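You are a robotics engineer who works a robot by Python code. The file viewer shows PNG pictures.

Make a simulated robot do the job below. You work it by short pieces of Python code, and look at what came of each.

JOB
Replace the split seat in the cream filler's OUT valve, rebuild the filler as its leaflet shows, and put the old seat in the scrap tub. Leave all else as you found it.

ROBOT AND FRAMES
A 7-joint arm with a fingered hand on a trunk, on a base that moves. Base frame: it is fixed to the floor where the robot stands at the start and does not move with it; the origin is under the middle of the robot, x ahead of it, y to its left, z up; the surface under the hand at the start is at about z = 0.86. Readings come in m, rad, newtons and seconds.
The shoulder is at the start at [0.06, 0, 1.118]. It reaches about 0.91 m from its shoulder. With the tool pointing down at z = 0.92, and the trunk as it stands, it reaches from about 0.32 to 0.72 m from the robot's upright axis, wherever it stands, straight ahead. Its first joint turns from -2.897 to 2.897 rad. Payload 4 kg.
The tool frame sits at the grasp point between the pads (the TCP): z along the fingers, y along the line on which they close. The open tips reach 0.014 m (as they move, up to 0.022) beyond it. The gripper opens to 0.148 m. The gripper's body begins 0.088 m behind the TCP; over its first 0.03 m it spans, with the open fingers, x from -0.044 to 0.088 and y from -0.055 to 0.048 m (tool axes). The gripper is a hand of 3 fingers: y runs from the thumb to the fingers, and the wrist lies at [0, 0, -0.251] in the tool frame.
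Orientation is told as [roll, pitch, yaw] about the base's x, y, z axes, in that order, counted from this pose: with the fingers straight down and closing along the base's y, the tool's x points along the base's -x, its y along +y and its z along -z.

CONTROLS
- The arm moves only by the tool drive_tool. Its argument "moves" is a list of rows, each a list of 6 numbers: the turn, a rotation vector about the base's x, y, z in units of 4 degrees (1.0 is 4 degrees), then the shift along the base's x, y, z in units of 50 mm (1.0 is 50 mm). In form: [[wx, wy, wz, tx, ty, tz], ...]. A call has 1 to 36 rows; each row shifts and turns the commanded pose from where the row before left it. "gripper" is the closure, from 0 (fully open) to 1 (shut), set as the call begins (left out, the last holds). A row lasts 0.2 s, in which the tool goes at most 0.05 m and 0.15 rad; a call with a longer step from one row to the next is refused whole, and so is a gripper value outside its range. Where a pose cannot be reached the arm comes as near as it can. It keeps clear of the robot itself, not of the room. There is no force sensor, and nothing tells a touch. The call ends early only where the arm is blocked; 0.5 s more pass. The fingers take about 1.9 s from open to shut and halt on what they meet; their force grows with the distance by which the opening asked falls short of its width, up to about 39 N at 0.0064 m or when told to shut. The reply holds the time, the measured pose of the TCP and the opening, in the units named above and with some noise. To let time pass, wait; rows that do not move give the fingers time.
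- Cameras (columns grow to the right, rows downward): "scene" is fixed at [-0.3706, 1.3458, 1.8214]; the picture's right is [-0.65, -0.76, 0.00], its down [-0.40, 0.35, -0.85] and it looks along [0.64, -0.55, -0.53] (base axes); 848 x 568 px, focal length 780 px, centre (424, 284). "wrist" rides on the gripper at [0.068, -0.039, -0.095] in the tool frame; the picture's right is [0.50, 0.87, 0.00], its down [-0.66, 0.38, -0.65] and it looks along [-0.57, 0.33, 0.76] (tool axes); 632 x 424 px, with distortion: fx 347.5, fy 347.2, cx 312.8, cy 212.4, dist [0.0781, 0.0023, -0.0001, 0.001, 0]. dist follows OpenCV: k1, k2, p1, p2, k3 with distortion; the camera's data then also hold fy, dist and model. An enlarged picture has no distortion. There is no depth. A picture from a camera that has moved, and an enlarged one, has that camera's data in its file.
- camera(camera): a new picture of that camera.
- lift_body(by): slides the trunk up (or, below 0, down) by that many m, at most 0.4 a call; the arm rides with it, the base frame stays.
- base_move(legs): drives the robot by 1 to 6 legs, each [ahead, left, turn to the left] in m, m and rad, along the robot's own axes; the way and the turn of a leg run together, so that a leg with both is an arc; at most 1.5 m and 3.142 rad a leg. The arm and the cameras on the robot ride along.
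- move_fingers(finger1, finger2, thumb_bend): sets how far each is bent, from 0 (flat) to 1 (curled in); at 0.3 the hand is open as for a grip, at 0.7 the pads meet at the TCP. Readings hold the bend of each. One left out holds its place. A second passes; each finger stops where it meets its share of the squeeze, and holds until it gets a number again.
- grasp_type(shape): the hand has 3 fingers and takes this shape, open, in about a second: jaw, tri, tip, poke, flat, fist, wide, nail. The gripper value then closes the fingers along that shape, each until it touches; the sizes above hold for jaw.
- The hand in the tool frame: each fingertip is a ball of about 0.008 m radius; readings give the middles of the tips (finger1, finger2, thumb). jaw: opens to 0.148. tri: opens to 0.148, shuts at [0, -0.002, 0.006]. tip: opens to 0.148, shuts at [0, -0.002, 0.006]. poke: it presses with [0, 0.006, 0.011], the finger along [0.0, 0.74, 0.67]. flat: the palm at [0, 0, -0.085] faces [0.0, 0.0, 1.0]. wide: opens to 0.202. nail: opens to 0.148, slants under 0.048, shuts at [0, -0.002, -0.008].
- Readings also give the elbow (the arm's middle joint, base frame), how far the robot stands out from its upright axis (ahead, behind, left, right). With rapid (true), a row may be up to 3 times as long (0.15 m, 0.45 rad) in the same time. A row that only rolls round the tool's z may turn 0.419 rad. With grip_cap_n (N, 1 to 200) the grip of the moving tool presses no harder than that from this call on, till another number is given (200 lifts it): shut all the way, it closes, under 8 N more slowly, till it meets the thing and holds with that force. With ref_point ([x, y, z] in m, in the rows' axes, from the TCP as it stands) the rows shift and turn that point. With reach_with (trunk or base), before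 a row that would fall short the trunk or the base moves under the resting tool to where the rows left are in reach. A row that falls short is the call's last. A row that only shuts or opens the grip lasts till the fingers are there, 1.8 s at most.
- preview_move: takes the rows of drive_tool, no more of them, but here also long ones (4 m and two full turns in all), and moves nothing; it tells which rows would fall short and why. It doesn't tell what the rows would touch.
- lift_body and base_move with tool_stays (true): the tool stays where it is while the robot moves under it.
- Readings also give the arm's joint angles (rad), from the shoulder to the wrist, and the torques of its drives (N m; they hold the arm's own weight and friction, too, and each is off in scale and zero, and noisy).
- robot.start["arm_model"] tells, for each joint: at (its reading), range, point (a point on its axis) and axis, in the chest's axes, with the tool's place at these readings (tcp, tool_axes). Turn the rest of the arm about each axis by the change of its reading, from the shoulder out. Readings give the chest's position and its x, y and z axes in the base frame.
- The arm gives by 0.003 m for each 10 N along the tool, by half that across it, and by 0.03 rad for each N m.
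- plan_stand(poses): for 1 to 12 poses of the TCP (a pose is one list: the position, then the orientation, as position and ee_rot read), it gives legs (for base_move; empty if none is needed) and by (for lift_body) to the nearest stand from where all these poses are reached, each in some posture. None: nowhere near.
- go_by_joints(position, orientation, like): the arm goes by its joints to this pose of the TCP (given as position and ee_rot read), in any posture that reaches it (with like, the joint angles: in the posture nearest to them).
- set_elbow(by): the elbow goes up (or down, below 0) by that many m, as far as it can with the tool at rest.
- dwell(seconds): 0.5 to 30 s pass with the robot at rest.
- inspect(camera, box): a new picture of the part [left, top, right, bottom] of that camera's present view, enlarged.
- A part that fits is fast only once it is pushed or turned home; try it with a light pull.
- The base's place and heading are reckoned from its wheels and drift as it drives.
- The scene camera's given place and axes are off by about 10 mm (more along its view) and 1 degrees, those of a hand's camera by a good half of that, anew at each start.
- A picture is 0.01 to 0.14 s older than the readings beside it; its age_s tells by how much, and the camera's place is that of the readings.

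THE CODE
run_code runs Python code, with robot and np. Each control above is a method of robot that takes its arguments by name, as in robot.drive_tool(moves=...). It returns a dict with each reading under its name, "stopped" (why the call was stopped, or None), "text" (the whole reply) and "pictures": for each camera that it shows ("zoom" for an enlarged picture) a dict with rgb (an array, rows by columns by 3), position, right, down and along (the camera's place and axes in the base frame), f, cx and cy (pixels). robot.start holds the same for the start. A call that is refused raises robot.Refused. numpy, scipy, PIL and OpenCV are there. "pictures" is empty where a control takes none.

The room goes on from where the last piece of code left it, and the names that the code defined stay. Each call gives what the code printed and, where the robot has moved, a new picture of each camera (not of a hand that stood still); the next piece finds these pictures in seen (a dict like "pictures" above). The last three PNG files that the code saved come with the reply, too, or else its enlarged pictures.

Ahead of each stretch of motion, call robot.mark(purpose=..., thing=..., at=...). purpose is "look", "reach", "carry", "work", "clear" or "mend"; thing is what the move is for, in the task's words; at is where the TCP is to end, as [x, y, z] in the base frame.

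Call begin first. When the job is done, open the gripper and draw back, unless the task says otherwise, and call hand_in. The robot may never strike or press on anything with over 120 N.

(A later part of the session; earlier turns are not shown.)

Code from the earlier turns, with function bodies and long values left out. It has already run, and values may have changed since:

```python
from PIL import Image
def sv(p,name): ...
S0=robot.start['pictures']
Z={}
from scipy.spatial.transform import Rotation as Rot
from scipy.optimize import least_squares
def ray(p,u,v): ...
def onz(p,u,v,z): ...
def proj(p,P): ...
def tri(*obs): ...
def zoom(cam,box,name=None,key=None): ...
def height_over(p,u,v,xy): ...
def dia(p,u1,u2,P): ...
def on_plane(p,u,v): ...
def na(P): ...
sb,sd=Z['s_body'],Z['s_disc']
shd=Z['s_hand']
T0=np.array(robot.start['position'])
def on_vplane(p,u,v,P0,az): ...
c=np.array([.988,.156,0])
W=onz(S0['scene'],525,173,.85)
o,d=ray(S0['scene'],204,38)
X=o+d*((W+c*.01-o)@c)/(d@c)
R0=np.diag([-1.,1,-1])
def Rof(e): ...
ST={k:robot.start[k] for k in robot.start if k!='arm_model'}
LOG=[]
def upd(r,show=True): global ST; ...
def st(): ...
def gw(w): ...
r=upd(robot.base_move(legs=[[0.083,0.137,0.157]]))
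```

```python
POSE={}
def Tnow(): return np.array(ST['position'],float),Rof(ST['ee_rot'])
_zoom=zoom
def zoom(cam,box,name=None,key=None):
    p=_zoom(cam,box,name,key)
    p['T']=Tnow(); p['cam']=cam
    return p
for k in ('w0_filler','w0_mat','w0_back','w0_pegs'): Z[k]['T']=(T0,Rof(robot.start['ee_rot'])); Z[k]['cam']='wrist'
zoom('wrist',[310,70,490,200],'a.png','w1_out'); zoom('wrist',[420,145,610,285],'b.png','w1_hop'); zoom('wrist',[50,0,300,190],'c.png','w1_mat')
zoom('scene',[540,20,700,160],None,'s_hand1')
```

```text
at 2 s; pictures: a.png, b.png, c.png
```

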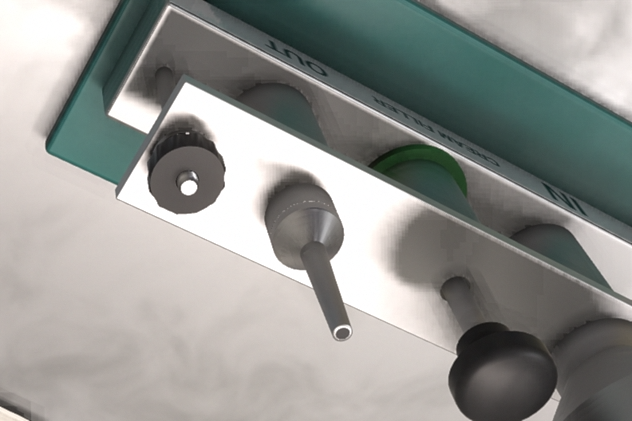

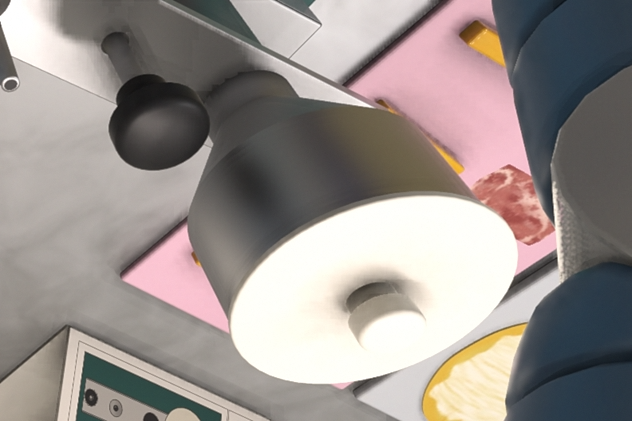

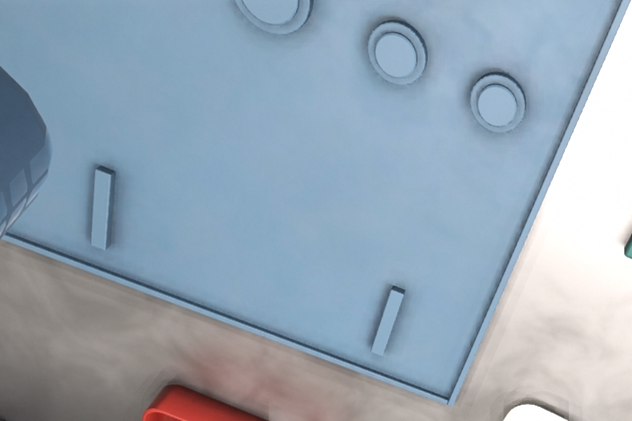

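```python
OBS=[]  # (feature,picture key,u,v,sigma px)
def ob(key,sig=1.5,**f):
    for n,(u,v) in f.items(): OBS.append((n,key,u,v,sig))
for k in Z:
    if k.startswith('s_'): Z[k]['cam']='scene'
ob('s_out',noz=(378,90),studO=(478,209),bON=(598,301),bOF=(407,237),pegR=(660,391),pegM=(770,285))
ob('s_in',studI=(319,206),bIN=(378,355),bIF=(196,280))
ob('s_hop',lidk=(417,134),sig=2)
ob('s_pegs',pegL=(446,178),pegM=(317,304),pegR=(199,419),seat=(560,393),ring1=(657,310),ring2=(753,208))
ob('s_mat',pin1=(550,268),pin2=(582,235))
ob('s_fill',baseON=(570,231),baseIN=(331,472),baseIF=(253,436))
ob('w0_filler',noz=(352,322),studO=(239,232),bON=(229,172),bOF=(186,232),baseON=(195,101))
ob('w0_pegs',pegL=(158,243),pegM=(349,296),pegR=(508,340),seat=(425,134),ring1=(262,77),ring2=(93,28))
ob('w0_mat',pin1=(158,97),pin2=(60,69))
ob('w1_out',noz=(343,332),studO=(189,187),bON=(186,80),bOF=(117,198),baseON=(168,6))
ob('w1_hop',noz=(10,84),baseIN=(322,26))
ob('w1_hop',lidk=(392,337),sig=3)
ob('w1_mat',pegM=(396,55),pegR=(497,105))
KNOWN={}
def fixcam(p,x):
    q=dict(p)
    d=x[0:6] if p['cam']=='scene' else x[6:12]
    B=np.stack([p['right'],p['down'],p['along']],1)
    pos=np.array(p['position'])+B@d[:3]; B=B@Rot.from_rotvec(d[3:]).as_matrix()
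    if p.get('pre'):
        Rz=Rot.from_rotvec([0,0,x[14]]).as_matrix(); pos=Rz@pos+[x[12],x[13],0]; B=Rz@B
    q['position']=pos;q['right'],q['down'],q['along']=B[:,0],B[:,1],B[:,2]
    return q
for k in Z:
    if k.startswith('w0'): Z[k]['pre']=True
PT={}; CAL=np.zeros(15)
def bundle(verbose=True,extra=None):
    global CAL
    names=sorted({o[0] for o in OBS if o[0] not in KNOWN and len({tuple(np.round(Z[b[1]]['position'],3)) for b in OBS if b[0]==o[0]})>1})
    x0=[CAL]
    for n in names: x0.append(tri(*[(fixcam(Z[o[1]],CAL),o[2],o[3]) for o in OBS if o[0]==n])[0])
    x0=np.concatenate(x0)
    use=[o for o in OBS if o[0] in names or o[0] in KNOWN]
    keys=sorted({o[1] for o in use})
    def res(x,full=False):
        P={n:x[15+3*i:18+3*i] for i,n in enumerate(names)};P.update(KNOWN)
        C={k:fixcam(Z[k],x) for k in keys}
        r=[]
        for n,k,u,v,s in use:
            dist=np.linalg.norm(P[n]-C[k]['position']); s2=np.hypot(s,0.0004*C[k]['f']/dist)
            r+=list((proj(C[k],P[n])[0]-[u,v])/s2)
        if full: return P,np.array(r).reshape(-1,2)
        r+=list(x[0:3]/[.01,.01,.02])+list(x[3:6]/.017)+list(x[6:9]/.005)+list(x[9:12]/.01)+list(x[12:15]/[.004,.004,.005])
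        if extra: r+=extra(P)
        return np.array(r)
    s=least_squares(res,x0,x_scale=.01,loss='soft_l1',f_scale=2)
    CAL=s.x[:15];P,r=res(s.x,True);PT.update(P)
    cov=np.linalg.inv(s.jac.T@s.jac);sd=np.sqrt(np.diag(cov))
    if verbose:
        print('scene',CAL[:6],'wrist',CAL[6:12],'+-',sd[6:12],'pre',CAL[12:])
        for i,n in enumerate(names): print(n,P[n],'+-',sd[15+3*i:18+3*i])
        print('rms',np.sqrt((r**2).mean()),[(o[0],o[1],e.round(1)) for o,e in zip(use,r) if abs(e).max()>2.5])
def tipw(T,f): return T[0]+T[1]@np.array(f)
FT0=np.array(robot.start['fingertips'])
sv(Z['s_hand1'],'a.png')
print([proj(Z['s_hand1'],tipw(Z['s_hand1']['T'],f)) for f in FT0])
bundle()
```

```text
[array([[510.6628, 491.2291]]), array([[222.7612, 414.9852]]), array([[496.0267, 379.5902]])]
scene [ 0.0019 -0.0025 -0.0029  0.0106  0.009   0.0206] wrist [-0.0001 -0.0003  0.0005  0.0037  0.0047 -0.0039] +- [0.0049 0.0048 0.0049 0.0073 0.0072 0.0061] pre [-0.0018  0.0003 -0.0041]
bOF [0.5114 0.3118 0.9937] +- [0.0068 0.0056 0.0073]
bON [0.4591 0.2996 0.9935] +- [0.0065 0.0055 0.0072]
baseIN [0.3904 0.594  0.9078] +- [0.0073 0.0067 0.0077]
baseON [0.4589 0.3008 0.9092] +- [0.007  0.0057 0.008 ]
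lidk [0.4332 0.5325 1.1402] +- [0.006  0.0061 0.006 ]
noz [0.4693 0.3744 1.0792] +- [0.0061 0.0055 0.0064]
pegL [0.5579 0.0476 0.886 ] +- [0.0081 0.0061 0.0091]
pegM [0.5415 0.121  0.8849] +- [0.0077 0.0059 0.0088]
pegR [0.527  0.1848 0.8847] +- [0.0076 0.0058 0.0086]
pin1 [ 0.5117 -0.066   0.8863] +- [0.0081 0.0067 0.0098]
pin2 [ 0.5228 -0.1145  0.8869] +- [0.0085 0.0072 0.0101]
ring1 [0.485  0.0514 0.8796] +- [0.0076 0.006  0.009 ]
ring2 [ 0.4985 -0.0074  0.8804] +- [0.0078 0.0063 0.0094]
seat [0.4716 0.1103 0.8862] +- [0.0073 0.0058 0.0087]
studO [0.4819 0.3203 1.0184] +- [0.0065 0.0055 0.007 ]
rms 0.3340017557780241 []
at 2 s; pictures: a.png
```

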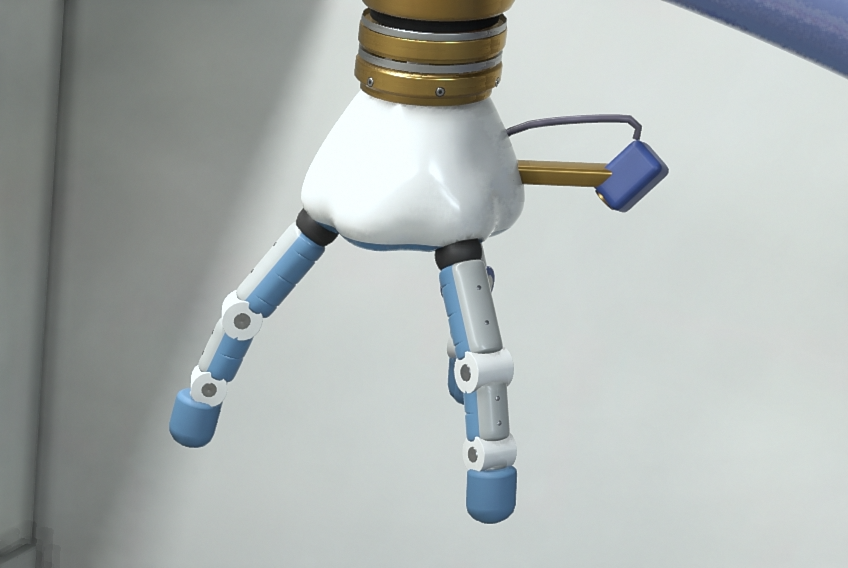

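```python
KNOWN['f1a']=tipw((T0,Rof(robot.start['ee_rot'])),FT0[0]);KNOWN['f2a']=tipw((T0,Rof(robot.start['ee_rot'])),FT0[1])
KNOWN['f1b']=tipw(Z['s_hand1']['T'],FT0[0]);KNOWN['f2b']=tipw(Z['s_hand1']['T'],FT0[1])
ob('s_hand',sig=7,f1a=(422,511),f2a=(141,431)); ob('s_hand1',sig=4,f1b=(491,503),f2b=(191,428))
bundle()
def Ryaw(deg,tilt=None):
    R=Rot.from_euler('z',np.radians(deg)).as_matrix()@R0
    return R if tilt is None else Rot.from_rotvec(tilt).as_matrix()@R
def yaw_now(): return np.degrees(ST['ee_rot'][2])
def curve(pts,rad):
    pts=[np.array(p,float) for p in pts]; out=[pts[0]]
    for i in range(1,len(pts)-1):
        a,b,c=pts[i-1],pts[i],pts[i+1]; r=rad[i-1] if hasattr(rad,'__len__') else rad
        la,lc=np.linalg.norm(a-b),np.linalg.norm(c-b)
        ra=min(r,la*(1 if i==1 else .5)); rc=min(r,lc*(1 if i==len(pts)-2 else .5))
        p0=b+(a-b)/la*ra;p2=b+(c-b)/lc*rc
        for t in np.linspace(0,1,16): out.append((1-t)**2*p0+2*t*(1-t)*b+t*t*p2)
    out.append(pts[-1]); out=np.array(out)
    s=np.r_[0,np.cumsum(np.linalg.norm(np.diff(out,axis=0),axis=1))]
    return out,s
def plan(pts,R=None,rad=.04,v=.045,acc=.018,turn=(0.,1.),v0=None,l0=0,v1=None,l1=0,w=.14,start=None):
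    """rows from the measured pose along rounded waypoints; the turn runs over the share 'turn' of the way"""
    p0,Ra=start if start is not None else Tnow()
    C,s=curve([p0]+list(pts),rad); L=s[-1]
    rv=np.zeros(3) if R is None else Rot.from_matrix(R@Ra.T).as_rotvec()
    ang=np.linalg.norm(rv)
    g=np.linspace(0,L,2001); vm=np.full_like(g,v)
    if v0: vm[g<=l0]=v0
    if v1: vm[g>=L-l1]=v1
    m=(g>=turn[0]*L)&(g<=turn[1]*L)
    if ang>1e-6: vm[m]=np.minimum(vm[m],w*(turn[1]-turn[0])*L/ang)
    ds=L/2000; vm[0]=min(vm[0],acc*.5); vm[-1]=min(vm[-1],acc*.5)
    for i in range(1,2001): vm[i]=min(vm[i],np.sqrt(vm[i-1]**2+2*acc*ds))
    for i in range(1999,-1,-1): vm[i]=min(vm[i],np.sqrt(vm[i+1]**2+2*acc*ds))
    t=np.r_[0,np.cumsum(ds/(.5*(vm[1:]+vm[:-1])))]; n=max(1,int(np.ceil(t[-1]-1e-6)))
    sk=np.interp(np.linspace(0,t[-1],n+1),t,g)
    P=np.stack([np.interp(sk,s,C[:,j]) for j in range(3)],1)
    fr=np.clip((sk/L-turn[0])/(turn[1]-turn[0]),0,1)
    return np.hstack([np.outer(np.diff(fr),rv)/np.radians(4),np.diff(P,axis=0)/.05])
def drive(rows,g=None,show=True,**kw):
    rows=np.atleast_2d(np.array(rows,float))
    if g is not None: kw['gripper']=float(g)
    for i in range(0,len(rows),36):
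        r=robot.drive_tool(moves=rows[i:i+36].tolist(),**kw); upd(r,False)
        if r['stopped']: break
    if show: st()
    return r
def prev(rows): print(len(rows),robot.preview_move(moves=np.array(rows)[:36].tolist())['text'])
HOP=PT['lidk'].copy()
rows=plan([[HOP[0],HOP[1],1.28],[HOP[0],HOP[1],HOP[2]+.045]],Ryaw(-46),rad=.09); prev(rows)
```

```text
scene [-0.0006 -0.0039  0.0213  0.0075  0.008   0.018 ] wrist [ 0.0003  0.0015  0.0103  0.0023  0.0062 -0.0062] +- [0.0048 0.0025 0.0036 0.0061 0.0067 0.0055] pre [-0.0014  0.0014 -0.0029]
bOF [0.5165 0.3168 0.9897] +- [0.0046 0.0045 0.0046]
bON [0.4646 0.3046 0.9895] +- [0.0044 0.0045 0.0045]
baseIN [0.3954 0.5956 0.9065] +- [0.0054 0.0052 0.0056]
baseON [0.4644 0.3055 0.9062] +- [0.0048 0.0047 0.0054]
lidk [0.4377 0.5357 1.1359] +- [0.0045 0.0046 0.0036]
noz [0.4744 0.3791 1.0748] +- [0.0042 0.0043 0.0038]
pegL [0.5643 0.0541 0.8815] +- [0.0055 0.0057 0.0061]
pegM [0.5475 0.1272 0.8809] +- [0.0053 0.0053 0.0059]
pegR [0.5327 0.1905 0.8811] +- [0.0052 0.0051 0.0058]
pin1 [ 0.5193 -0.0592  0.881 ] +- [0.0055 0.0065 0.0067]
pin2 [ 0.5307 -0.1077  0.8812] +- [0.0057 0.007  0.007 ]
ring1 [0.492  0.0577 0.8753] +- [0.005  0.0056 0.0061]
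ring2 [ 0.5057 -0.0008  0.8757] +- [0.0052 0.006  0.0063]
seat [0.4782 0.1163 0.8822] +- [0.0048 0.0052 0.0058]
studO [0.4872 0.3252 1.0143] +- [0.0044 0.0044 0.0043]
rms 0.3954878020321669 []
11 every row is in reach
fingertips at the last pose, as now bent (base frame): [[0.417, 0.615, 1.175], [0.516, 0.513, 1.175], [0.378, 0.478, 1.175]]
at 2 s; pictures: scene, wrist
```

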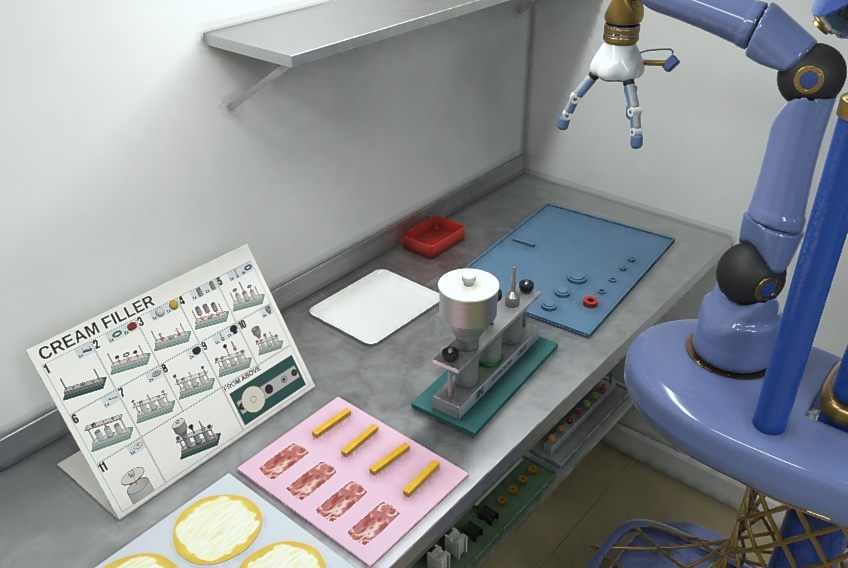

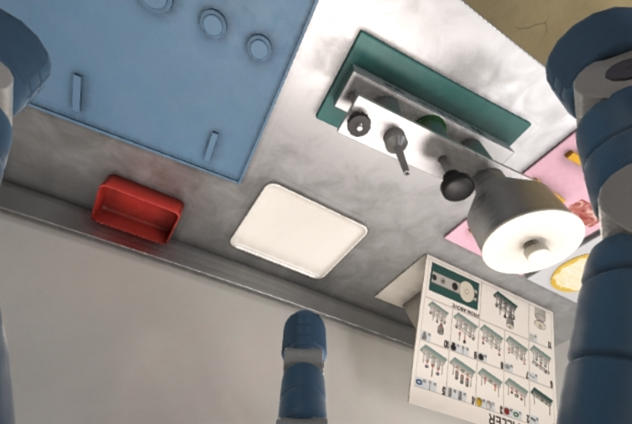

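```python
robot.mark(purpose='reach',thing='hopper',at=[HOP[0],HOP[1],1.095])
tgt=np.array([HOP[0],HOP[1],HOP[2]+.03])
rows=plan([[HOP[0],HOP[1],1.28],tgt],Ryaw(-46),rad=.10,turn=(0,.85))
r=drive(rows,g=gw(.125)); print(tgt); print(r['text'])
zoom('scene',[400,120,560,300],'a.png','s_hand2')
```

```text
t 4.5 p [0.4371 0.5334 1.1656] rot [  0.17  -0.11 -46.24] w 0.1251 stop None
   q [-1.086, 0.422, -0.52, 1.297, 0.204, 1.473, -0.024] tau [-0.35, -13.74, -1.39, -5.69, -0.07, -0.06, -0.03]
[0.4377 0.5357 1.1659]
time_s: 4.5
position: [0.4371, 0.5334, 1.1656]
ee_rot: [0.003, -0.002, -0.807]
gripper_width: 0.1251
shape: jaw
bend: [0.36, 0.36, 0.37]
fingertips: [[0.0609, 0.0361, 0.0077], [-0.0607, 0.0352, 0.0064], [0.0002, -0.0709, 0.0061]]
joint angles: [-1.086, 0.422, -0.52, 1.297, 0.204, 1.473, -0.024]
joint torques: [-0.35, -13.74, -1.39, -5.69, -0.07, -0.06, -0.03]
elbow: [0.2012, 0.308, 1.4126]
joints allow a turn about the tool's z of: [3.491, -3.142]
trunk travel left (down, up): [-0.553, 0.037]
robot x, y, heading: [0.0673, 0.1445, 0.155]
stands out: [0.502, 0.346, 0.41, 0.301]
chest position: [0.0709, 0.1473, 1.1175]
chest axes: [[0.9876, 0.1568, -0.0001], [-0.1568, 0.9876, -0.0002], [0.0, 0.0002, 1.0]]
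at 5 s; pictures: scene, wrist, a.png
```

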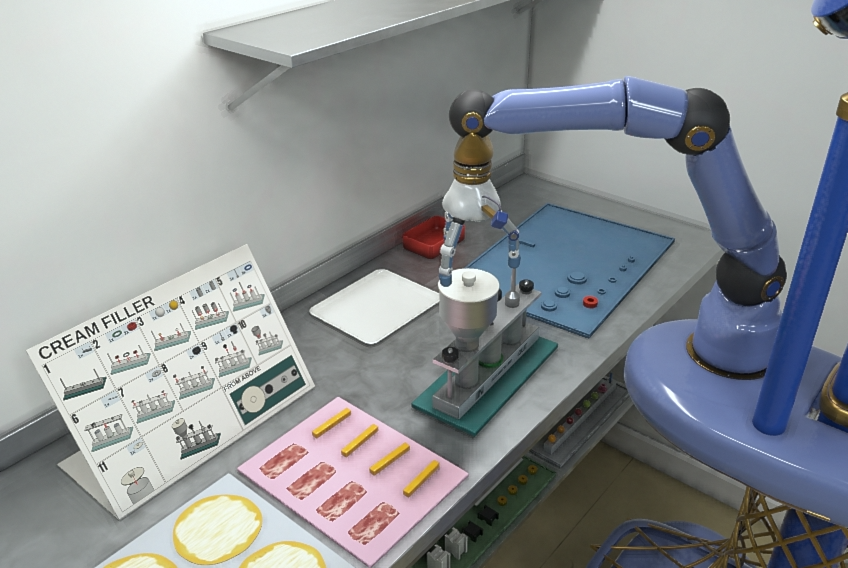

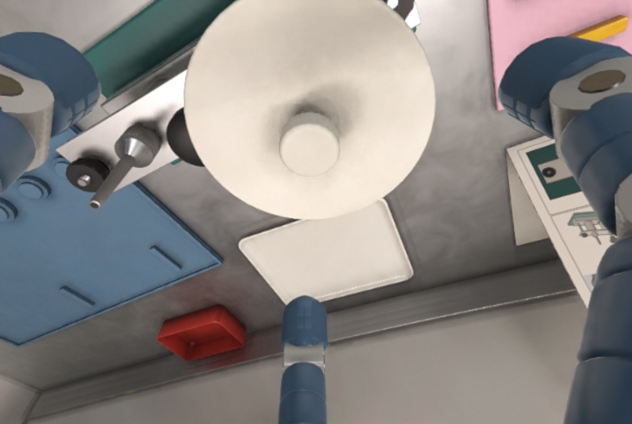

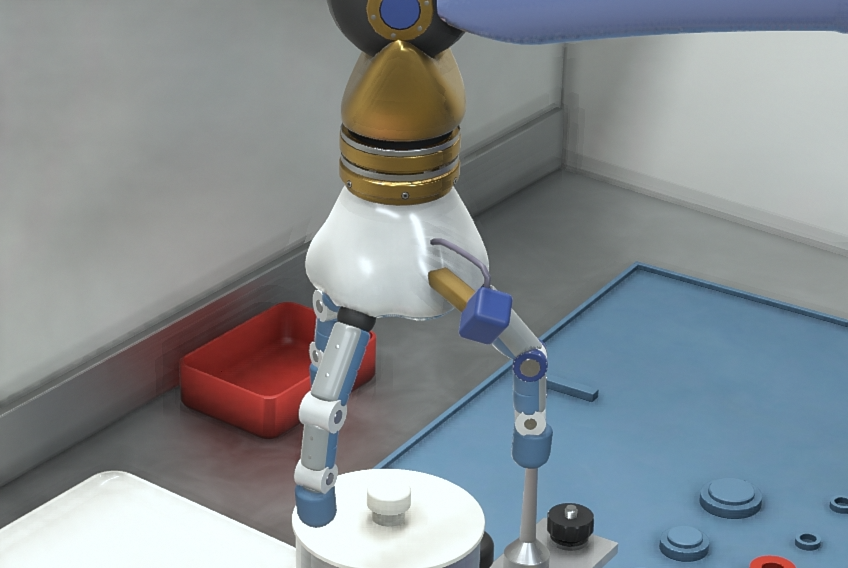

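```python
zoom('wrist',[0,100,230,250],'a.png','w2_out'); zoom('wrist',[160,0,470,225],'b.png','w2_hop'); zoom('wrist',[30,220,270,380],'c.png','w2_bars')
```

```text
at 5 s; pictures: a.png, b.png, c.png
```

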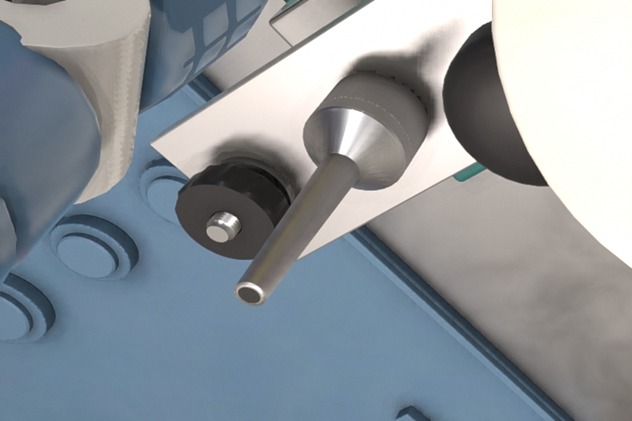

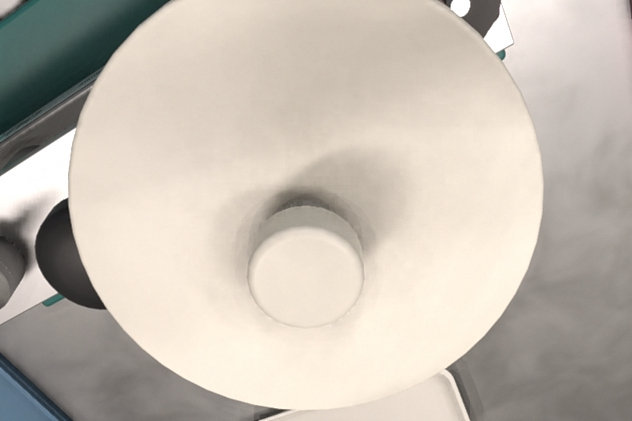

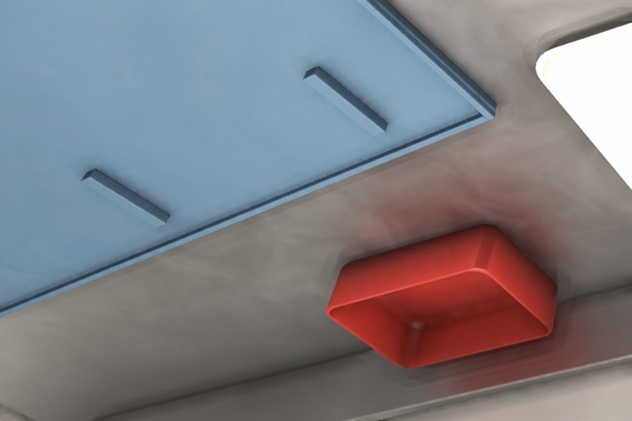

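```python
ob('w2_out',noz=(250,293),studO=(218,233),bON=(151,144),pegM=(87,257))
ob('w2_hop',lidk=(306,277),studI=(461,6),bIF=(513,44))
ob('w2_bars',bar1n=(310,73),bar1f=(380,132),bar2n=(87,176),bar2f=(161,223),sig=2)
ob('w1_mat',bar1n=(398,292),bar1f=(378,354),bar2n=(104,172),bar2f=(99,247),sig=2)
ob('w0_back',bar1n=(293,133),bar1f=(276,180),bar2n=(66,81),bar2f=(58,134),sig=2)
ob('s_mat',bar2f=(134,163),bar2n=(214,185),sig=2)
T=Z['s_hand2']['T'];ft=np.array(ST['fingertips'])
KNOWN['f1c']=tipw(T,ft[0]);KNOWN['f3c']=tipw(T,ft[2]); ob('s_hand2',sig=3,f1c=(316,511),f3c=(531,452))
bundle()
def fc(k): return fixcam(Z[k],CAL)
p=fc('s_hop');H=PT['lidk']
print('lid top',height_over(p,416,199,H[:2]),'lid d',dia(p,211,621,H-[0,0,.02]))
# front silhouette points of hopper
def front(p,u,v,C,r):
    e=p['position'][:2]-np.array(C[:2]);e/=np.linalg.norm(e);return height_over(p,u,v,np.array(C[:2])+e*r)[2]
print('lid under',front(p,416,317,H,.052),'cyl bottom',front(p,412,493,H,.05))
p=fc('s_in');print('neck top',front(p,440,159,H,.021),'neck bottom',front(p,440,222,H,.021))
```

```text
scene [ 0.0017 -0.0057  0.0209  0.006   0.0064  0.0179] wrist [ 0.0041  0.0013  0.01    0.0009  0.0044 -0.0052] +- [0.0015 0.0012 0.002  0.0036 0.0027 0.0033] pre [-0.0016  0.001  -0.0015]
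bIF [0.4464 0.61   0.9915] +- [0.0015 0.0013 0.0022]
bOF [0.5145 0.3192 0.991 ] +- [0.0011 0.0011 0.0019]
bON [0.4629 0.3069 0.991 ] +- [0.0012 0.0012 0.0017]
bar1f [0.7431 0.2236 0.8793] +- [0.0017 0.0015 0.0034]
bar1n [0.6868 0.2089 0.8768] +- [0.0016 0.0015 0.0032]
bar2f [0.7891 0.0284 0.8796] +- [0.0018 0.0021 0.0039]
bar2n [0.732  0.0144 0.879 ] +- [0.0018 0.002  0.0037]
baseIN [0.394  0.5971 0.9081] +- [0.0015 0.0017 0.0022]
baseON [0.4626 0.3079 0.9077] +- [0.0014 0.0014 0.0022]
lidk [0.4355 0.5372 1.1371] +- [0.0013 0.0013 0.0016]
noz [0.4725 0.3811 1.0761] +- [0.001  0.0011 0.0015]
pegL [0.5626 0.0572 0.8826] +- [0.0016 0.0015 0.0028]
pegM [0.5457 0.13   0.8822] +- [0.0014 0.0014 0.0026]
pegR [0.5308 0.1932 0.8824] +- [0.0014 0.0013 0.0024]
pin1 [ 0.5177 -0.0561  0.8819] +- [0.0021 0.0018 0.0031]
pin2 [ 0.5292 -0.1045  0.882 ] +- [0.0022 0.002  0.0034]
ring1 [0.4903 0.0607 0.8765] +- [0.0018 0.0015 0.0025]
ring2 [0.5041 0.0023 0.8768] +- [0.0019 0.0016 0.0027]
seat [0.4765 0.1192 0.8835] +- [0.0017 0.0015 0.0023]
studI [0.4237 0.5903 1.0163] +- [0.0015 0.0014 0.002 ]
studO [0.4853 0.3275 1.0156] +- [0.0011 0.0011 0.0017]
rms 0.4097981610017413 []
lid top [0.4353 0.537  1.1179] lid d 0.10367559666263625
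lid under 1.1162745746028895 cyl bottom 1.062348104315149
neck top 1.01305085570236 neck bottom 0.9938908379012201
at 5 s; pictures: none, as the robot has not moved
```

```python
def tips(show=True):
    ft=np.array(ST['fingertips']);a,b,c=ft[:,:2]
    A_=2*np.array([b-a,c-a]);cc=np.linalg.solve(A_,[b@b-a@a,c@c-a@a]);r=np.linalg.norm(a-cc)
    T=Tnow();W=tipw(T,[cc[0],cc[1],ft[:,2].mean()])
    if show: print('   tips',ft.tolist(),'centre(tool)',cc,'d',round(2*(r-.008),4),'world',W)
    return W
ZERO=[[0]*6]
H=PT['lidk']
drive(plan([[H[0],H[1],1.091]],Ryaw(-46),v=.03))
drive(ZERO,g=1); tips()
zoom('scene',[410,200,550,380],'a.png')
```

```text
t 5.9 p [0.4358 0.5382 1.0887] rot [ -0.11  -0.11 -45.49] w 0.1251 stop None
   q [-1.115, 0.466, -0.531, 1.471, 0.237, 1.269, -0.058] tau [-0.15, -14.18, -1.71, -5.58, -0.05, -0.02, 0.01]
t 7.8 p [0.4358 0.5379 1.0902] rot [ -0.23  -0.06 -45.66] w 0.0913 stop None
   q [-1.115, 0.466, -0.529, 1.471, 0.237, 1.269, -0.056] tau [0.28, -14.72, -2.57, -5.86, -0.44, -0.27, 0.0]
   tips [[0.0442, 0.0248, 0.0061], [-0.047, 0.0285, 0.0058], [0.0, -0.0547, 0.0063]] centre(tool) [-0.0025 -0.0013] d 0.091 world [0.4367 0.5352 1.0841]
at 8 s; pictures: scene, wrist, a.png
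```

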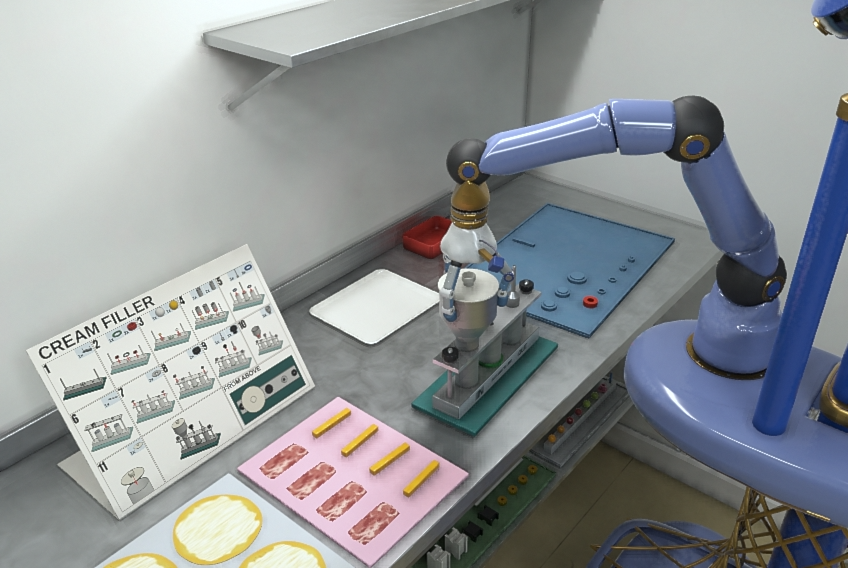

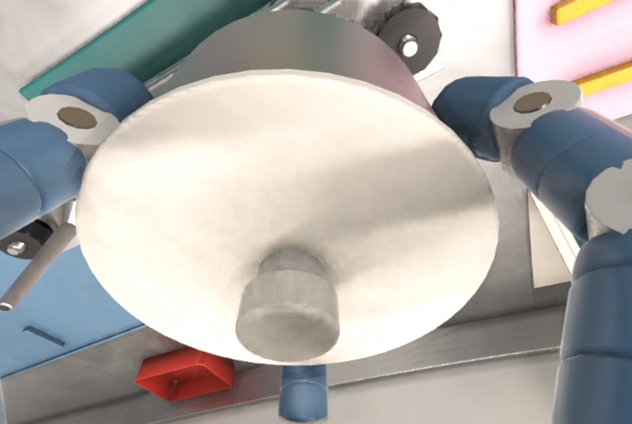

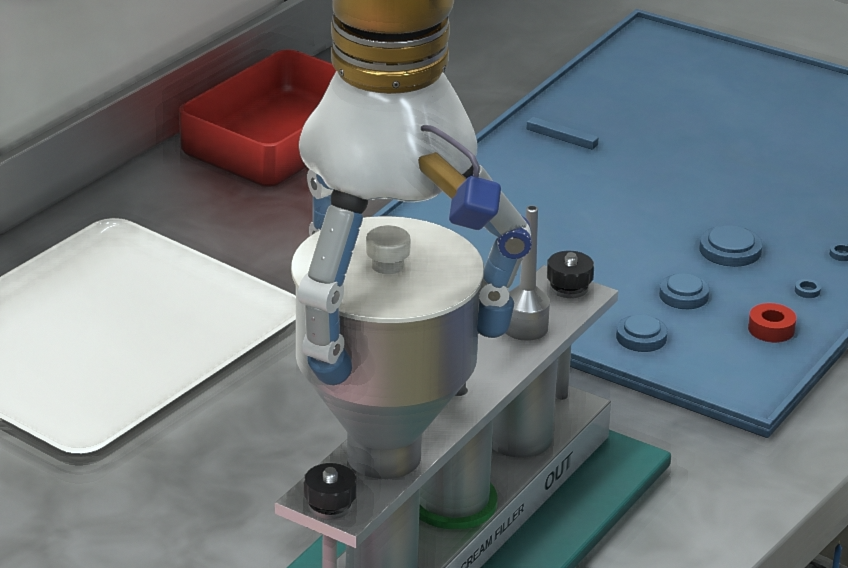

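```python
REC={}
def rec(name):
    REC[name]=dict(T=Tnow(),st={k:v for k,v in ST.items() if k!='pictures'},wrist=robot.camera(camera='wrist')['pictures']['wrist'],cmd=(CMD[0].copy(),CMD[1].copy()))
CMD=[np.array([0.4361,0.5395,1.0913]),Rof(np.radians([-.17,.11,-45.76]))]
def drive(rows,g=None,show=True,**kw):
    rows=np.atleast_2d(np.array(rows,float))
    if g is not None: kw['gripper']=float(g)
    for i in range(0,len(rows),36):
        r=robot.drive_tool(moves=rows[i:i+36].tolist(),**kw); upd(r,False)
        for w in rows[i:i+36]:
            CMD[0]=CMD[0]+w[3:]*.05; CMD[1]=Rot.from_rotvec(w[:3]*np.radians(4)).as_matrix()@CMD[1]
        if r['stopped']: print('STOPPED',r['text']); break
    if show: st(); err()
    return r
def err():
    T=Tnow(); print('   meas-cmd mm',((T[0]-CMD[0])*1000).round(1),'deg',np.degrees(Rot.from_matrix(T[1]@CMD[1].T).as_rotvec()).round(2))
def up(dz,step):
    n=max(1,int(np.ceil(abs(dz)/step-1e-9))); return [[0,0,0,0,0,dz/n/.05]]*n
rec('hopper_on'); zoom('wrist',[340,0,480,95],None,'w3_in'); sv(Z['w3_in'],'c.png'); zoom('wrist',[0,200,180,350],'b.png','w3_out')
robot.mark(purpose='work',thing='hopper',at=[0.436,0.538,1.103])
drive(up(.012,.003)); tips()
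zoom('scene',[420,280,540,420],'a.png')
```

```text
t 8.9 p [0.435  0.5396 1.1   ] rot [ -0.06   0.06 -45.49] w 0.0845 stop None
   q [-1.112, 0.461, -0.529, 1.447, 0.234, 1.299, -0.052] tau [-0.01, -14.79, -2.17, -6.71, -0.16, -0.01, 0.0]
   meas-cmd mm [-1.1  0.1 -3.3] deg [ 0.04 -0.12  0.27]
   tips [[0.0411, 0.0213, 0.0051], [-0.0448, 0.0287, 0.006], [0.0005, -0.0518, 0.0054]] centre(tool) [-0.0041 -0.0014] d 0.0852 world [0.4369 0.5357 1.0945]
at 9 s; pictures: scene, wrist, c.png, b.png, a.png
```

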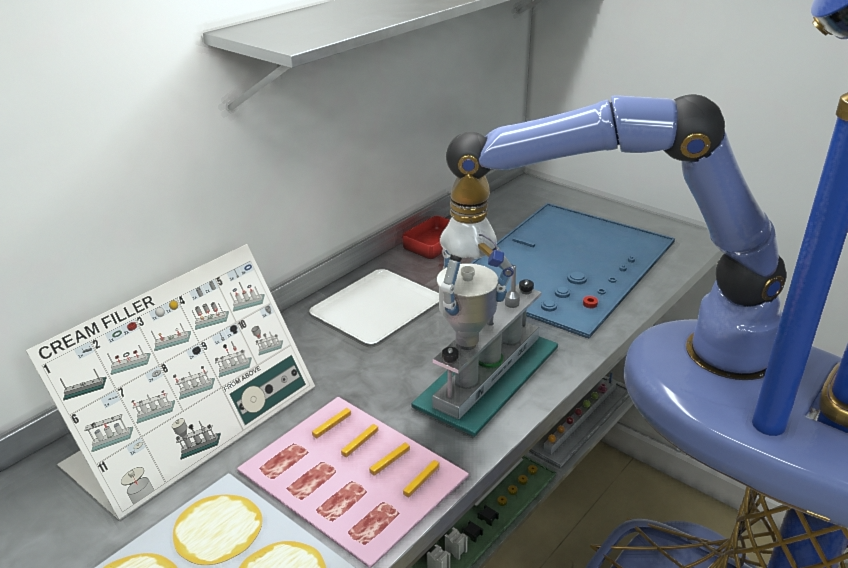

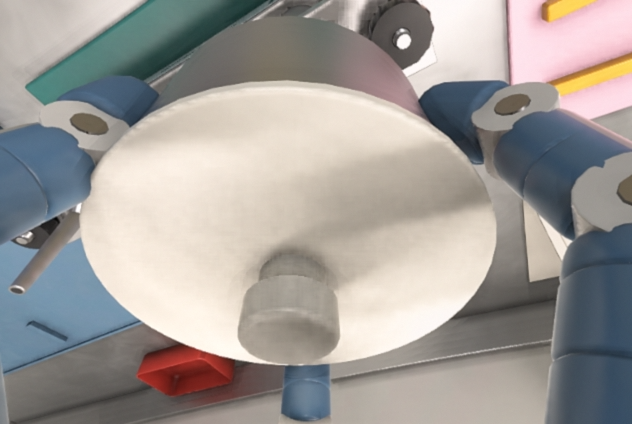

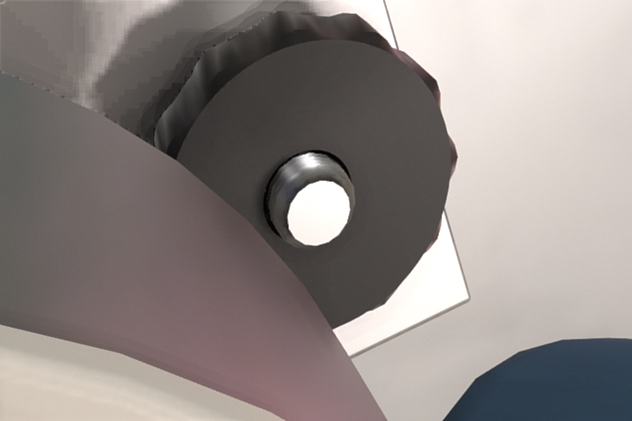

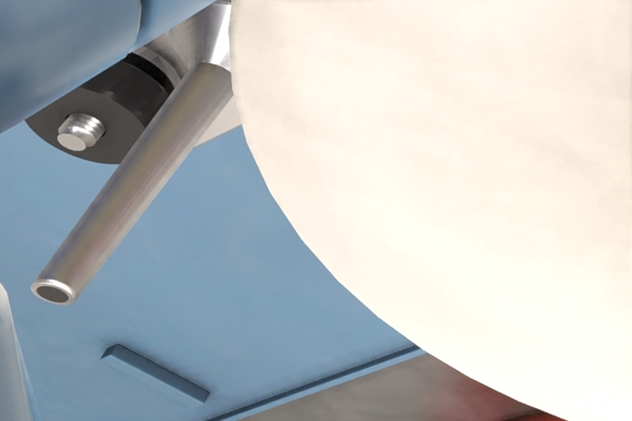

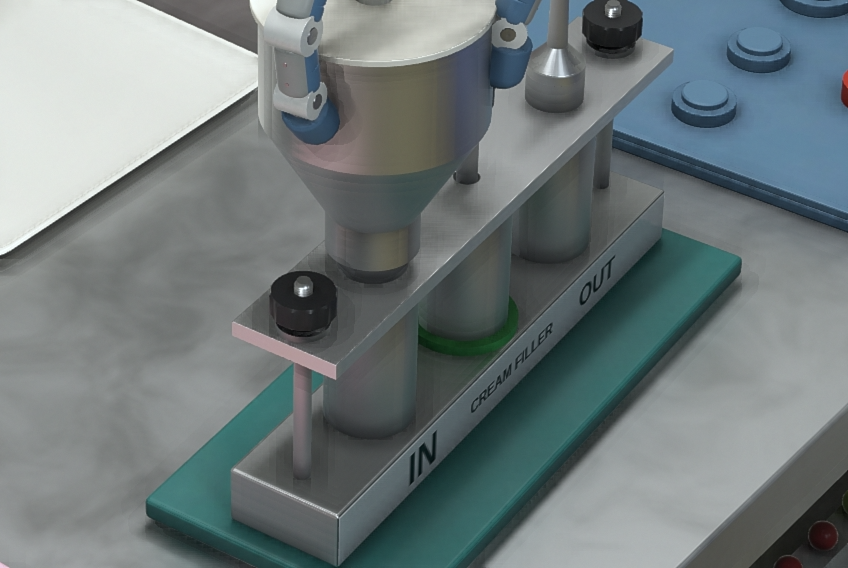

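```python
def cplan(pts,R=None,**kw): return plan(pts,R,start=(CMD[0].copy(),CMD[1].copy()),**kw)
PH=np.array([0.615,-0.055])
robot.mark(purpose='carry',thing='hopper',at=[PH[0],PH[1],0.969])
c0=CMD[0].copy()
rows=cplan([[c0[0],c0[1],1.225],[0.53,0.23,1.215],[PH[0],PH[1],1.10],[PH[0],PH[1],0.995]],Ryaw(-46),rad=[.03,.1,.07],v=.04,acc=.012,v0=.008,l0=.016,turn=(.3,.9))
prev(rows)
drive(rows); tips()
zoom('scene',[540,150,690,290],'a.png')
```

```text
25 every row is in reach
fingertips at the last pose, as now bent (base frame): [[0.6, -0.012, 0.99], [0.666, -0.068, 0.989], [0.576, -0.092, 0.99]]
t 14.5 p [ 0.6137 -0.056   0.9955] rot [  0.11  -0.11 -45.84] w 0.0836 stop None
   q [0.108, 0.735, -0.731, 1.456, 0.515, 1.147, -1.536] tau [-0.37, -17.75, -3.69, -5.76, -0.05, -0.08, 0.06]
   meas-cmd mm [-1.3 -1.   0.5] deg [-0.   -0.16  0.16]
   tips [[0.0393, 0.0222, 0.0052], [-0.0472, 0.0291, 0.0058], [-0.0002, -0.0507, 0.0046]] centre(tool) [-0.006  -0.0004] d 0.0853 world [ 0.6176 -0.0606  0.9903]
at 15 s; pictures: scene, wrist, a.png
```

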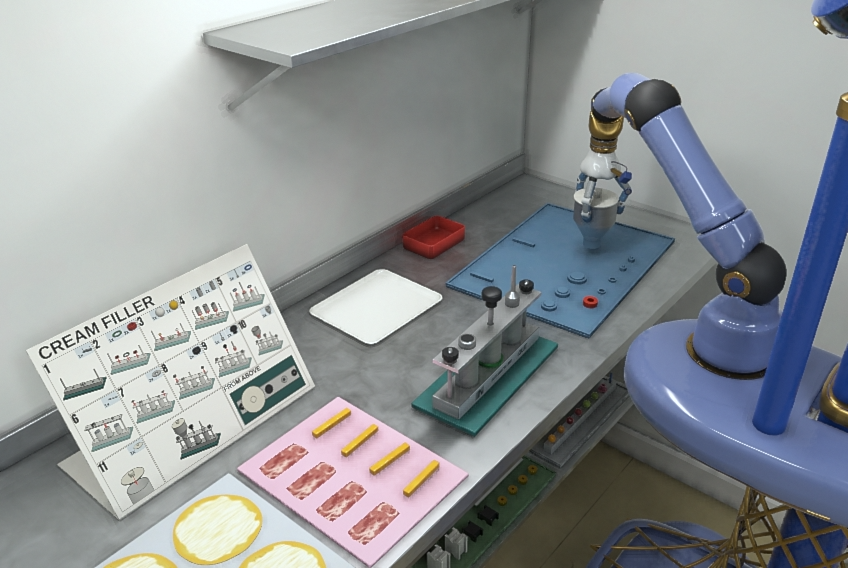

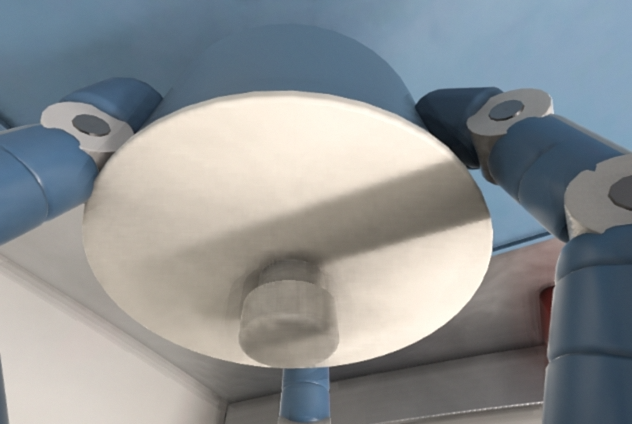

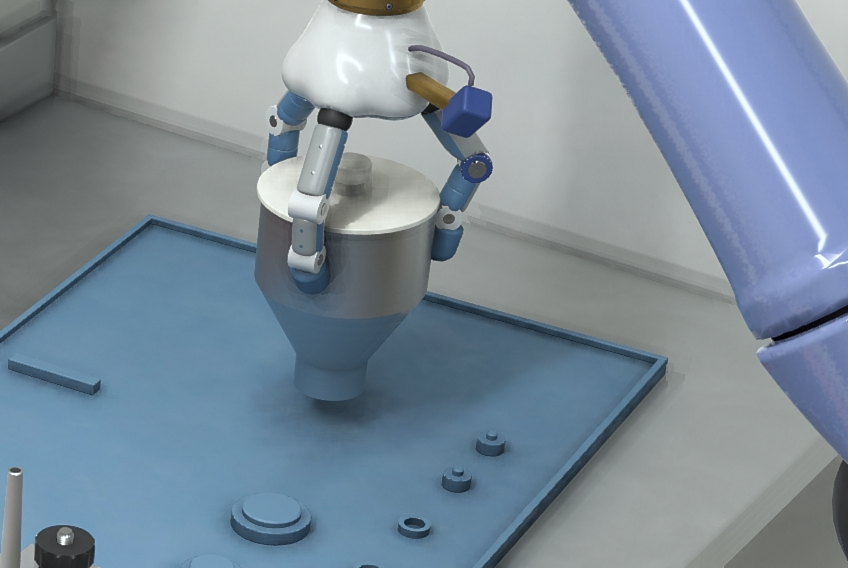

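```python
from scipy.ndimage import map_coordinates, gaussian_filter
from PIL import ImageDraw
def circ(c,n,r,th):
    n=np.array(n,float);n/=np.linalg.norm(n);e1=np.cross([0,1,0],n);e1/=np.linalg.norm(e1);e2=np.cross(n,e1)
    return np.array(c)+r*(np.outer(np.cos(th),e1)+np.outer(np.sin(th),e2))
def snap(p,uv,nrm,half=4,sig=.8,sign=0):
    im=gaussian_filter(np.asarray(p['rgb'],float),(sig,sig,0)); t=np.arange(-half,half+.01,.25); out=[];mag=[]
    for a,b in zip(uv,nrm):
        xy=a+np.outer(t,b); v=np.stack([map_coordinates(im[:,:,c],[xy[:,1],xy[:,0]],order=1,mode='nearest') for c in range(3)],1)
        d=np.gradient(v,axis=0); g=np.linalg.norm(d,axis=1)
        if sign: g=g*(np.sign(d.sum(1))==sign)
        i=g.argmax(); m=g>.7*g[i]; lo=hi=i
        while lo>0 and m[lo-1]: lo-=1
        while hi<len(t)-1 and m[hi+1]: hi+=1
        out.append(a+b*(t[lo:hi+1]@g[lo:hi+1])/max(1e-9,g[lo:hi+1].sum()));mag.append(g[i])
    return np.array(out),np.array(mag)
def fit_pts(p,E,c0,r,n0=(0,0,1),free='cn'):
    """circle through the rays of edge pixels E; free: x,y always; 'c' also z; 'n' normal; 'r' radius"""
    D=np.array([ray(p,*e)[1] for e in E]);o=np.array(p['position'])
    def un(x):
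        c=np.array([x[0],x[1],x[2] if 'c' in free else c0[2]]);n=np.array([x[3],x[4],1.]) if 'n' in free else np.array(n0,float)
        return c,n/np.linalg.norm(n),(x[5] if 'r' in free else r)
    x0=np.r_[c0,n0[0]/n0[2],n0[1]/n0[2],r]
    def res(x):
        c,n,rr=un(x);X=o+D*(((c-o)@n)/(D@n))[:,None];return np.r_[(np.linalg.norm(X-c,axis=1)-rr)/2e-4,(x-x0)*1e-2]
    s=least_squares(res,x0,loss='cauchy',x_scale=.01);return (*un(s.x),np.median(abs(s.fun[:-6]))*2e-4)
def fit_circle(p,c,r,n=(0,0,1),free='cn',halves=(8,4,2),sign=0,mask=None,thr=.6):
    for h in halves:
        th=np.linspace(0,2*np.pi,180,endpoint=False);uv=proj(p,circ(c,n,r,th));uo=proj(p,circ(c,n,r,th+.001));t=uo-uv;t/=np.linalg.norm(t,axis=1)[:,None]
        nr=np.stack([t[:,1],-t[:,0]],1); nr*=np.sign(((uv-uv.mean(0))*nr).sum(1))[:,None]
        Hh,Ww=p['rgb'].shape[:2];ok=(uv[:,0]>3)&(uv[:,0]<Ww-4)&(uv[:,1]>3)&(uv[:,1]<Hh-4)
        if mask: ok&=np.array([mask(*a) for a in uv])
        E,m=snap(p,uv[ok],nr[ok],h,sign=sign);E=E[m>thr]
        c,n,r,e=fit_pts(p,E,c,r,n,free)
    return c,n,r,e
def draw(p,curves,name,pts=(),scale=1):
    im=Image.fromarray(np.asarray(p['rgb']).astype(np.uint8));im=im.resize((im.width*scale,im.height*scale),Image.BICUBIC);d=ImageDraw.Draw(im)
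    for C in curves:
        for u,v in (proj(p,C)+.5)*scale-.5: d.point((u,v),fill=(0,255,0))
    for P in pts:
        u,v=(proj(p,P)[0]+.5)*scale-.5;d.line((u-5,v,u+5,v),fill=(255,0,255));d.line((u,v-5,u,v+5),fill=(255,0,255))
    im.save(name)
TH=np.linspace(0,2*np.pi,120)
def wpic(p=None):
    p=dict(p or robot.camera(camera='wrist')['pictures']['wrist']);p['cam']='wrist';return fixcam(p,CAL)
def intool(T,P): return T[1].T@(np.array(P)-T[0])
p=wpic(REC['hopper_on']['wrist'])
c,n,r,e=fit_pts(p,[(78,205),(499,220),(288,70),(150,104),(430,115),(140,305),(230,355),(400,343),(470,290)],np.array([.4355,.537,1.117]),.0518)[:4]
c,n,r,e=fit_circle(p,c,r,n,halves=(4,2),sign=-1);print('on',c,n,e,intool(REC['hopper_on']['T'],c));draw(p,[circ(c,n,r,TH)],'a.png')
p=wpic()
c,n,r,e=fit_pts(p,[(83,225),(494,235),(288,91),(150,125),(420,127),(140,315),(230,360),(400,347),(470,295)],Tnow()[0]+[0,0,.027],.0518)
c,n,r,e=fit_circle(p,c,r,n,halves=(4,2),sign=-1);print('now',c,n,e,intool(Tnow(),c));draw(p,[circ(c,n,r,TH)],'b.png')
zoom('scene',[430,270,560,385],'c.png','s_nohop')
```

```text
on [0.4362 0.5369 1.1184] [-0.0152  0.008   0.9999] 7.418713733955279e-05 [-0.001  -0.0005 -0.0282]
now [ 0.6163 -0.0611  1.0227] [-0.0104  0.0101  0.9999] 0.00010606739335240062 [-0.0055 -0.0016 -0.0272]
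at 15 s; pictures: a.png, b.png, c.png
```

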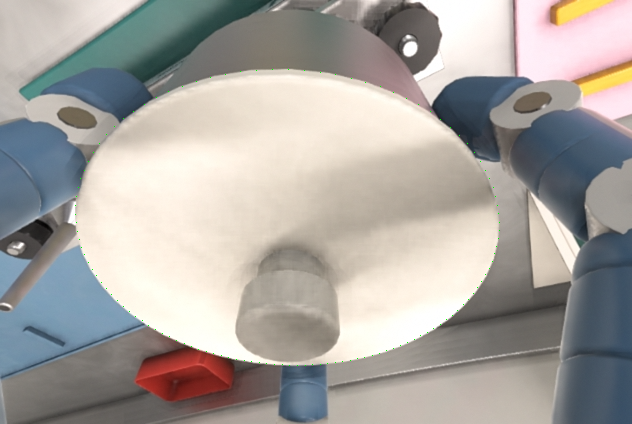

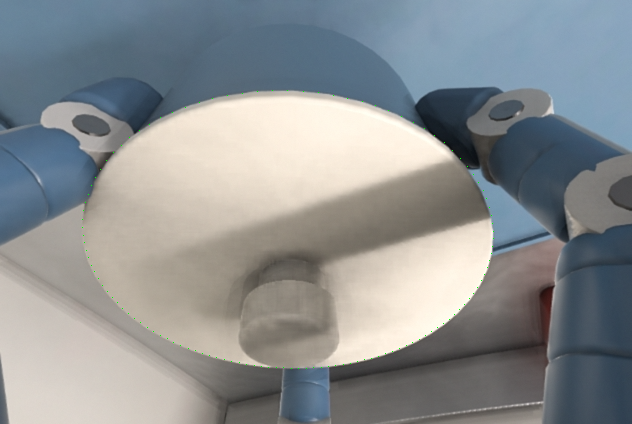

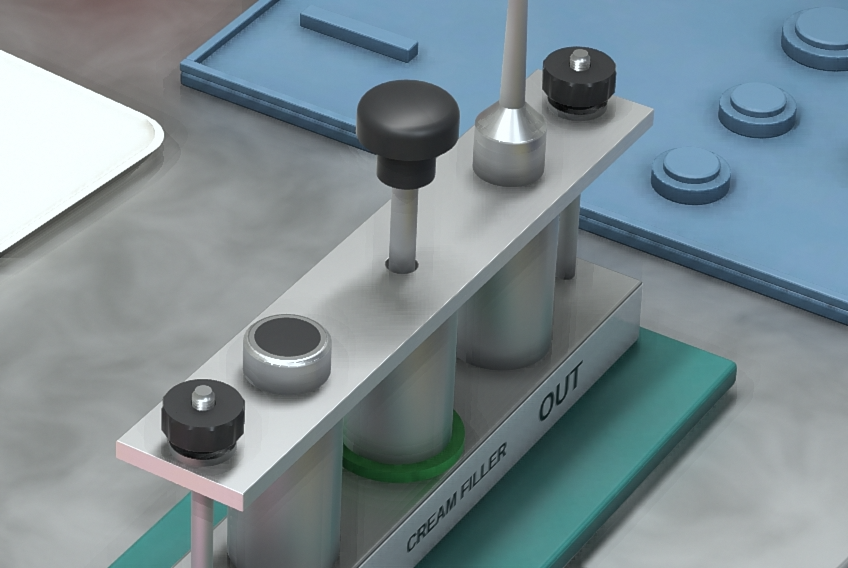

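```python
drive(up(-.020,.008)+up(-.008,.003)+ZERO); tips()
p=wpic();c,n,r,e=fit_circle(p,Tnow()[0]+Tnow()[1]@np.array([-.0055,-.0016,-.0272]),.0518,(-.01,.01,1),halves=(8,4,2),sign=-1);print('now',c,n,e,intool(Tnow(),c))
zoom('scene',[560,200,640,280],'a.png')
```

```text
t 16.0 p [ 0.612  -0.0567  0.969 ] rot [  0.29  -0.34 -46.01] w 0.0836 stop None
   q [0.119, 0.764, -0.705, 1.485, 0.534, 1.084, -1.55] tau [-0.34, -14.43, -1.9, -3.4, 0.09, 0.14, -0.06]
   meas-cmd mm [-3.  -1.7  2. ] deg [-0.05 -0.44 -0.01]
   tips [[0.0393, 0.0222, 0.0052], [-0.0472, 0.0291, 0.0058], [-0.0002, -0.0507, 0.0046]] centre(tool) [-0.006  -0.0004] d 0.0853 world [ 0.6159 -0.0613  0.9638]
now [ 0.6179 -0.0602  0.9973] [-0.0122  0.0081  0.9999] 6.618037299830487e-05 [-0.0068  0.002  -0.0283]
at 16 s; pictures: scene, wrist, a.png
```

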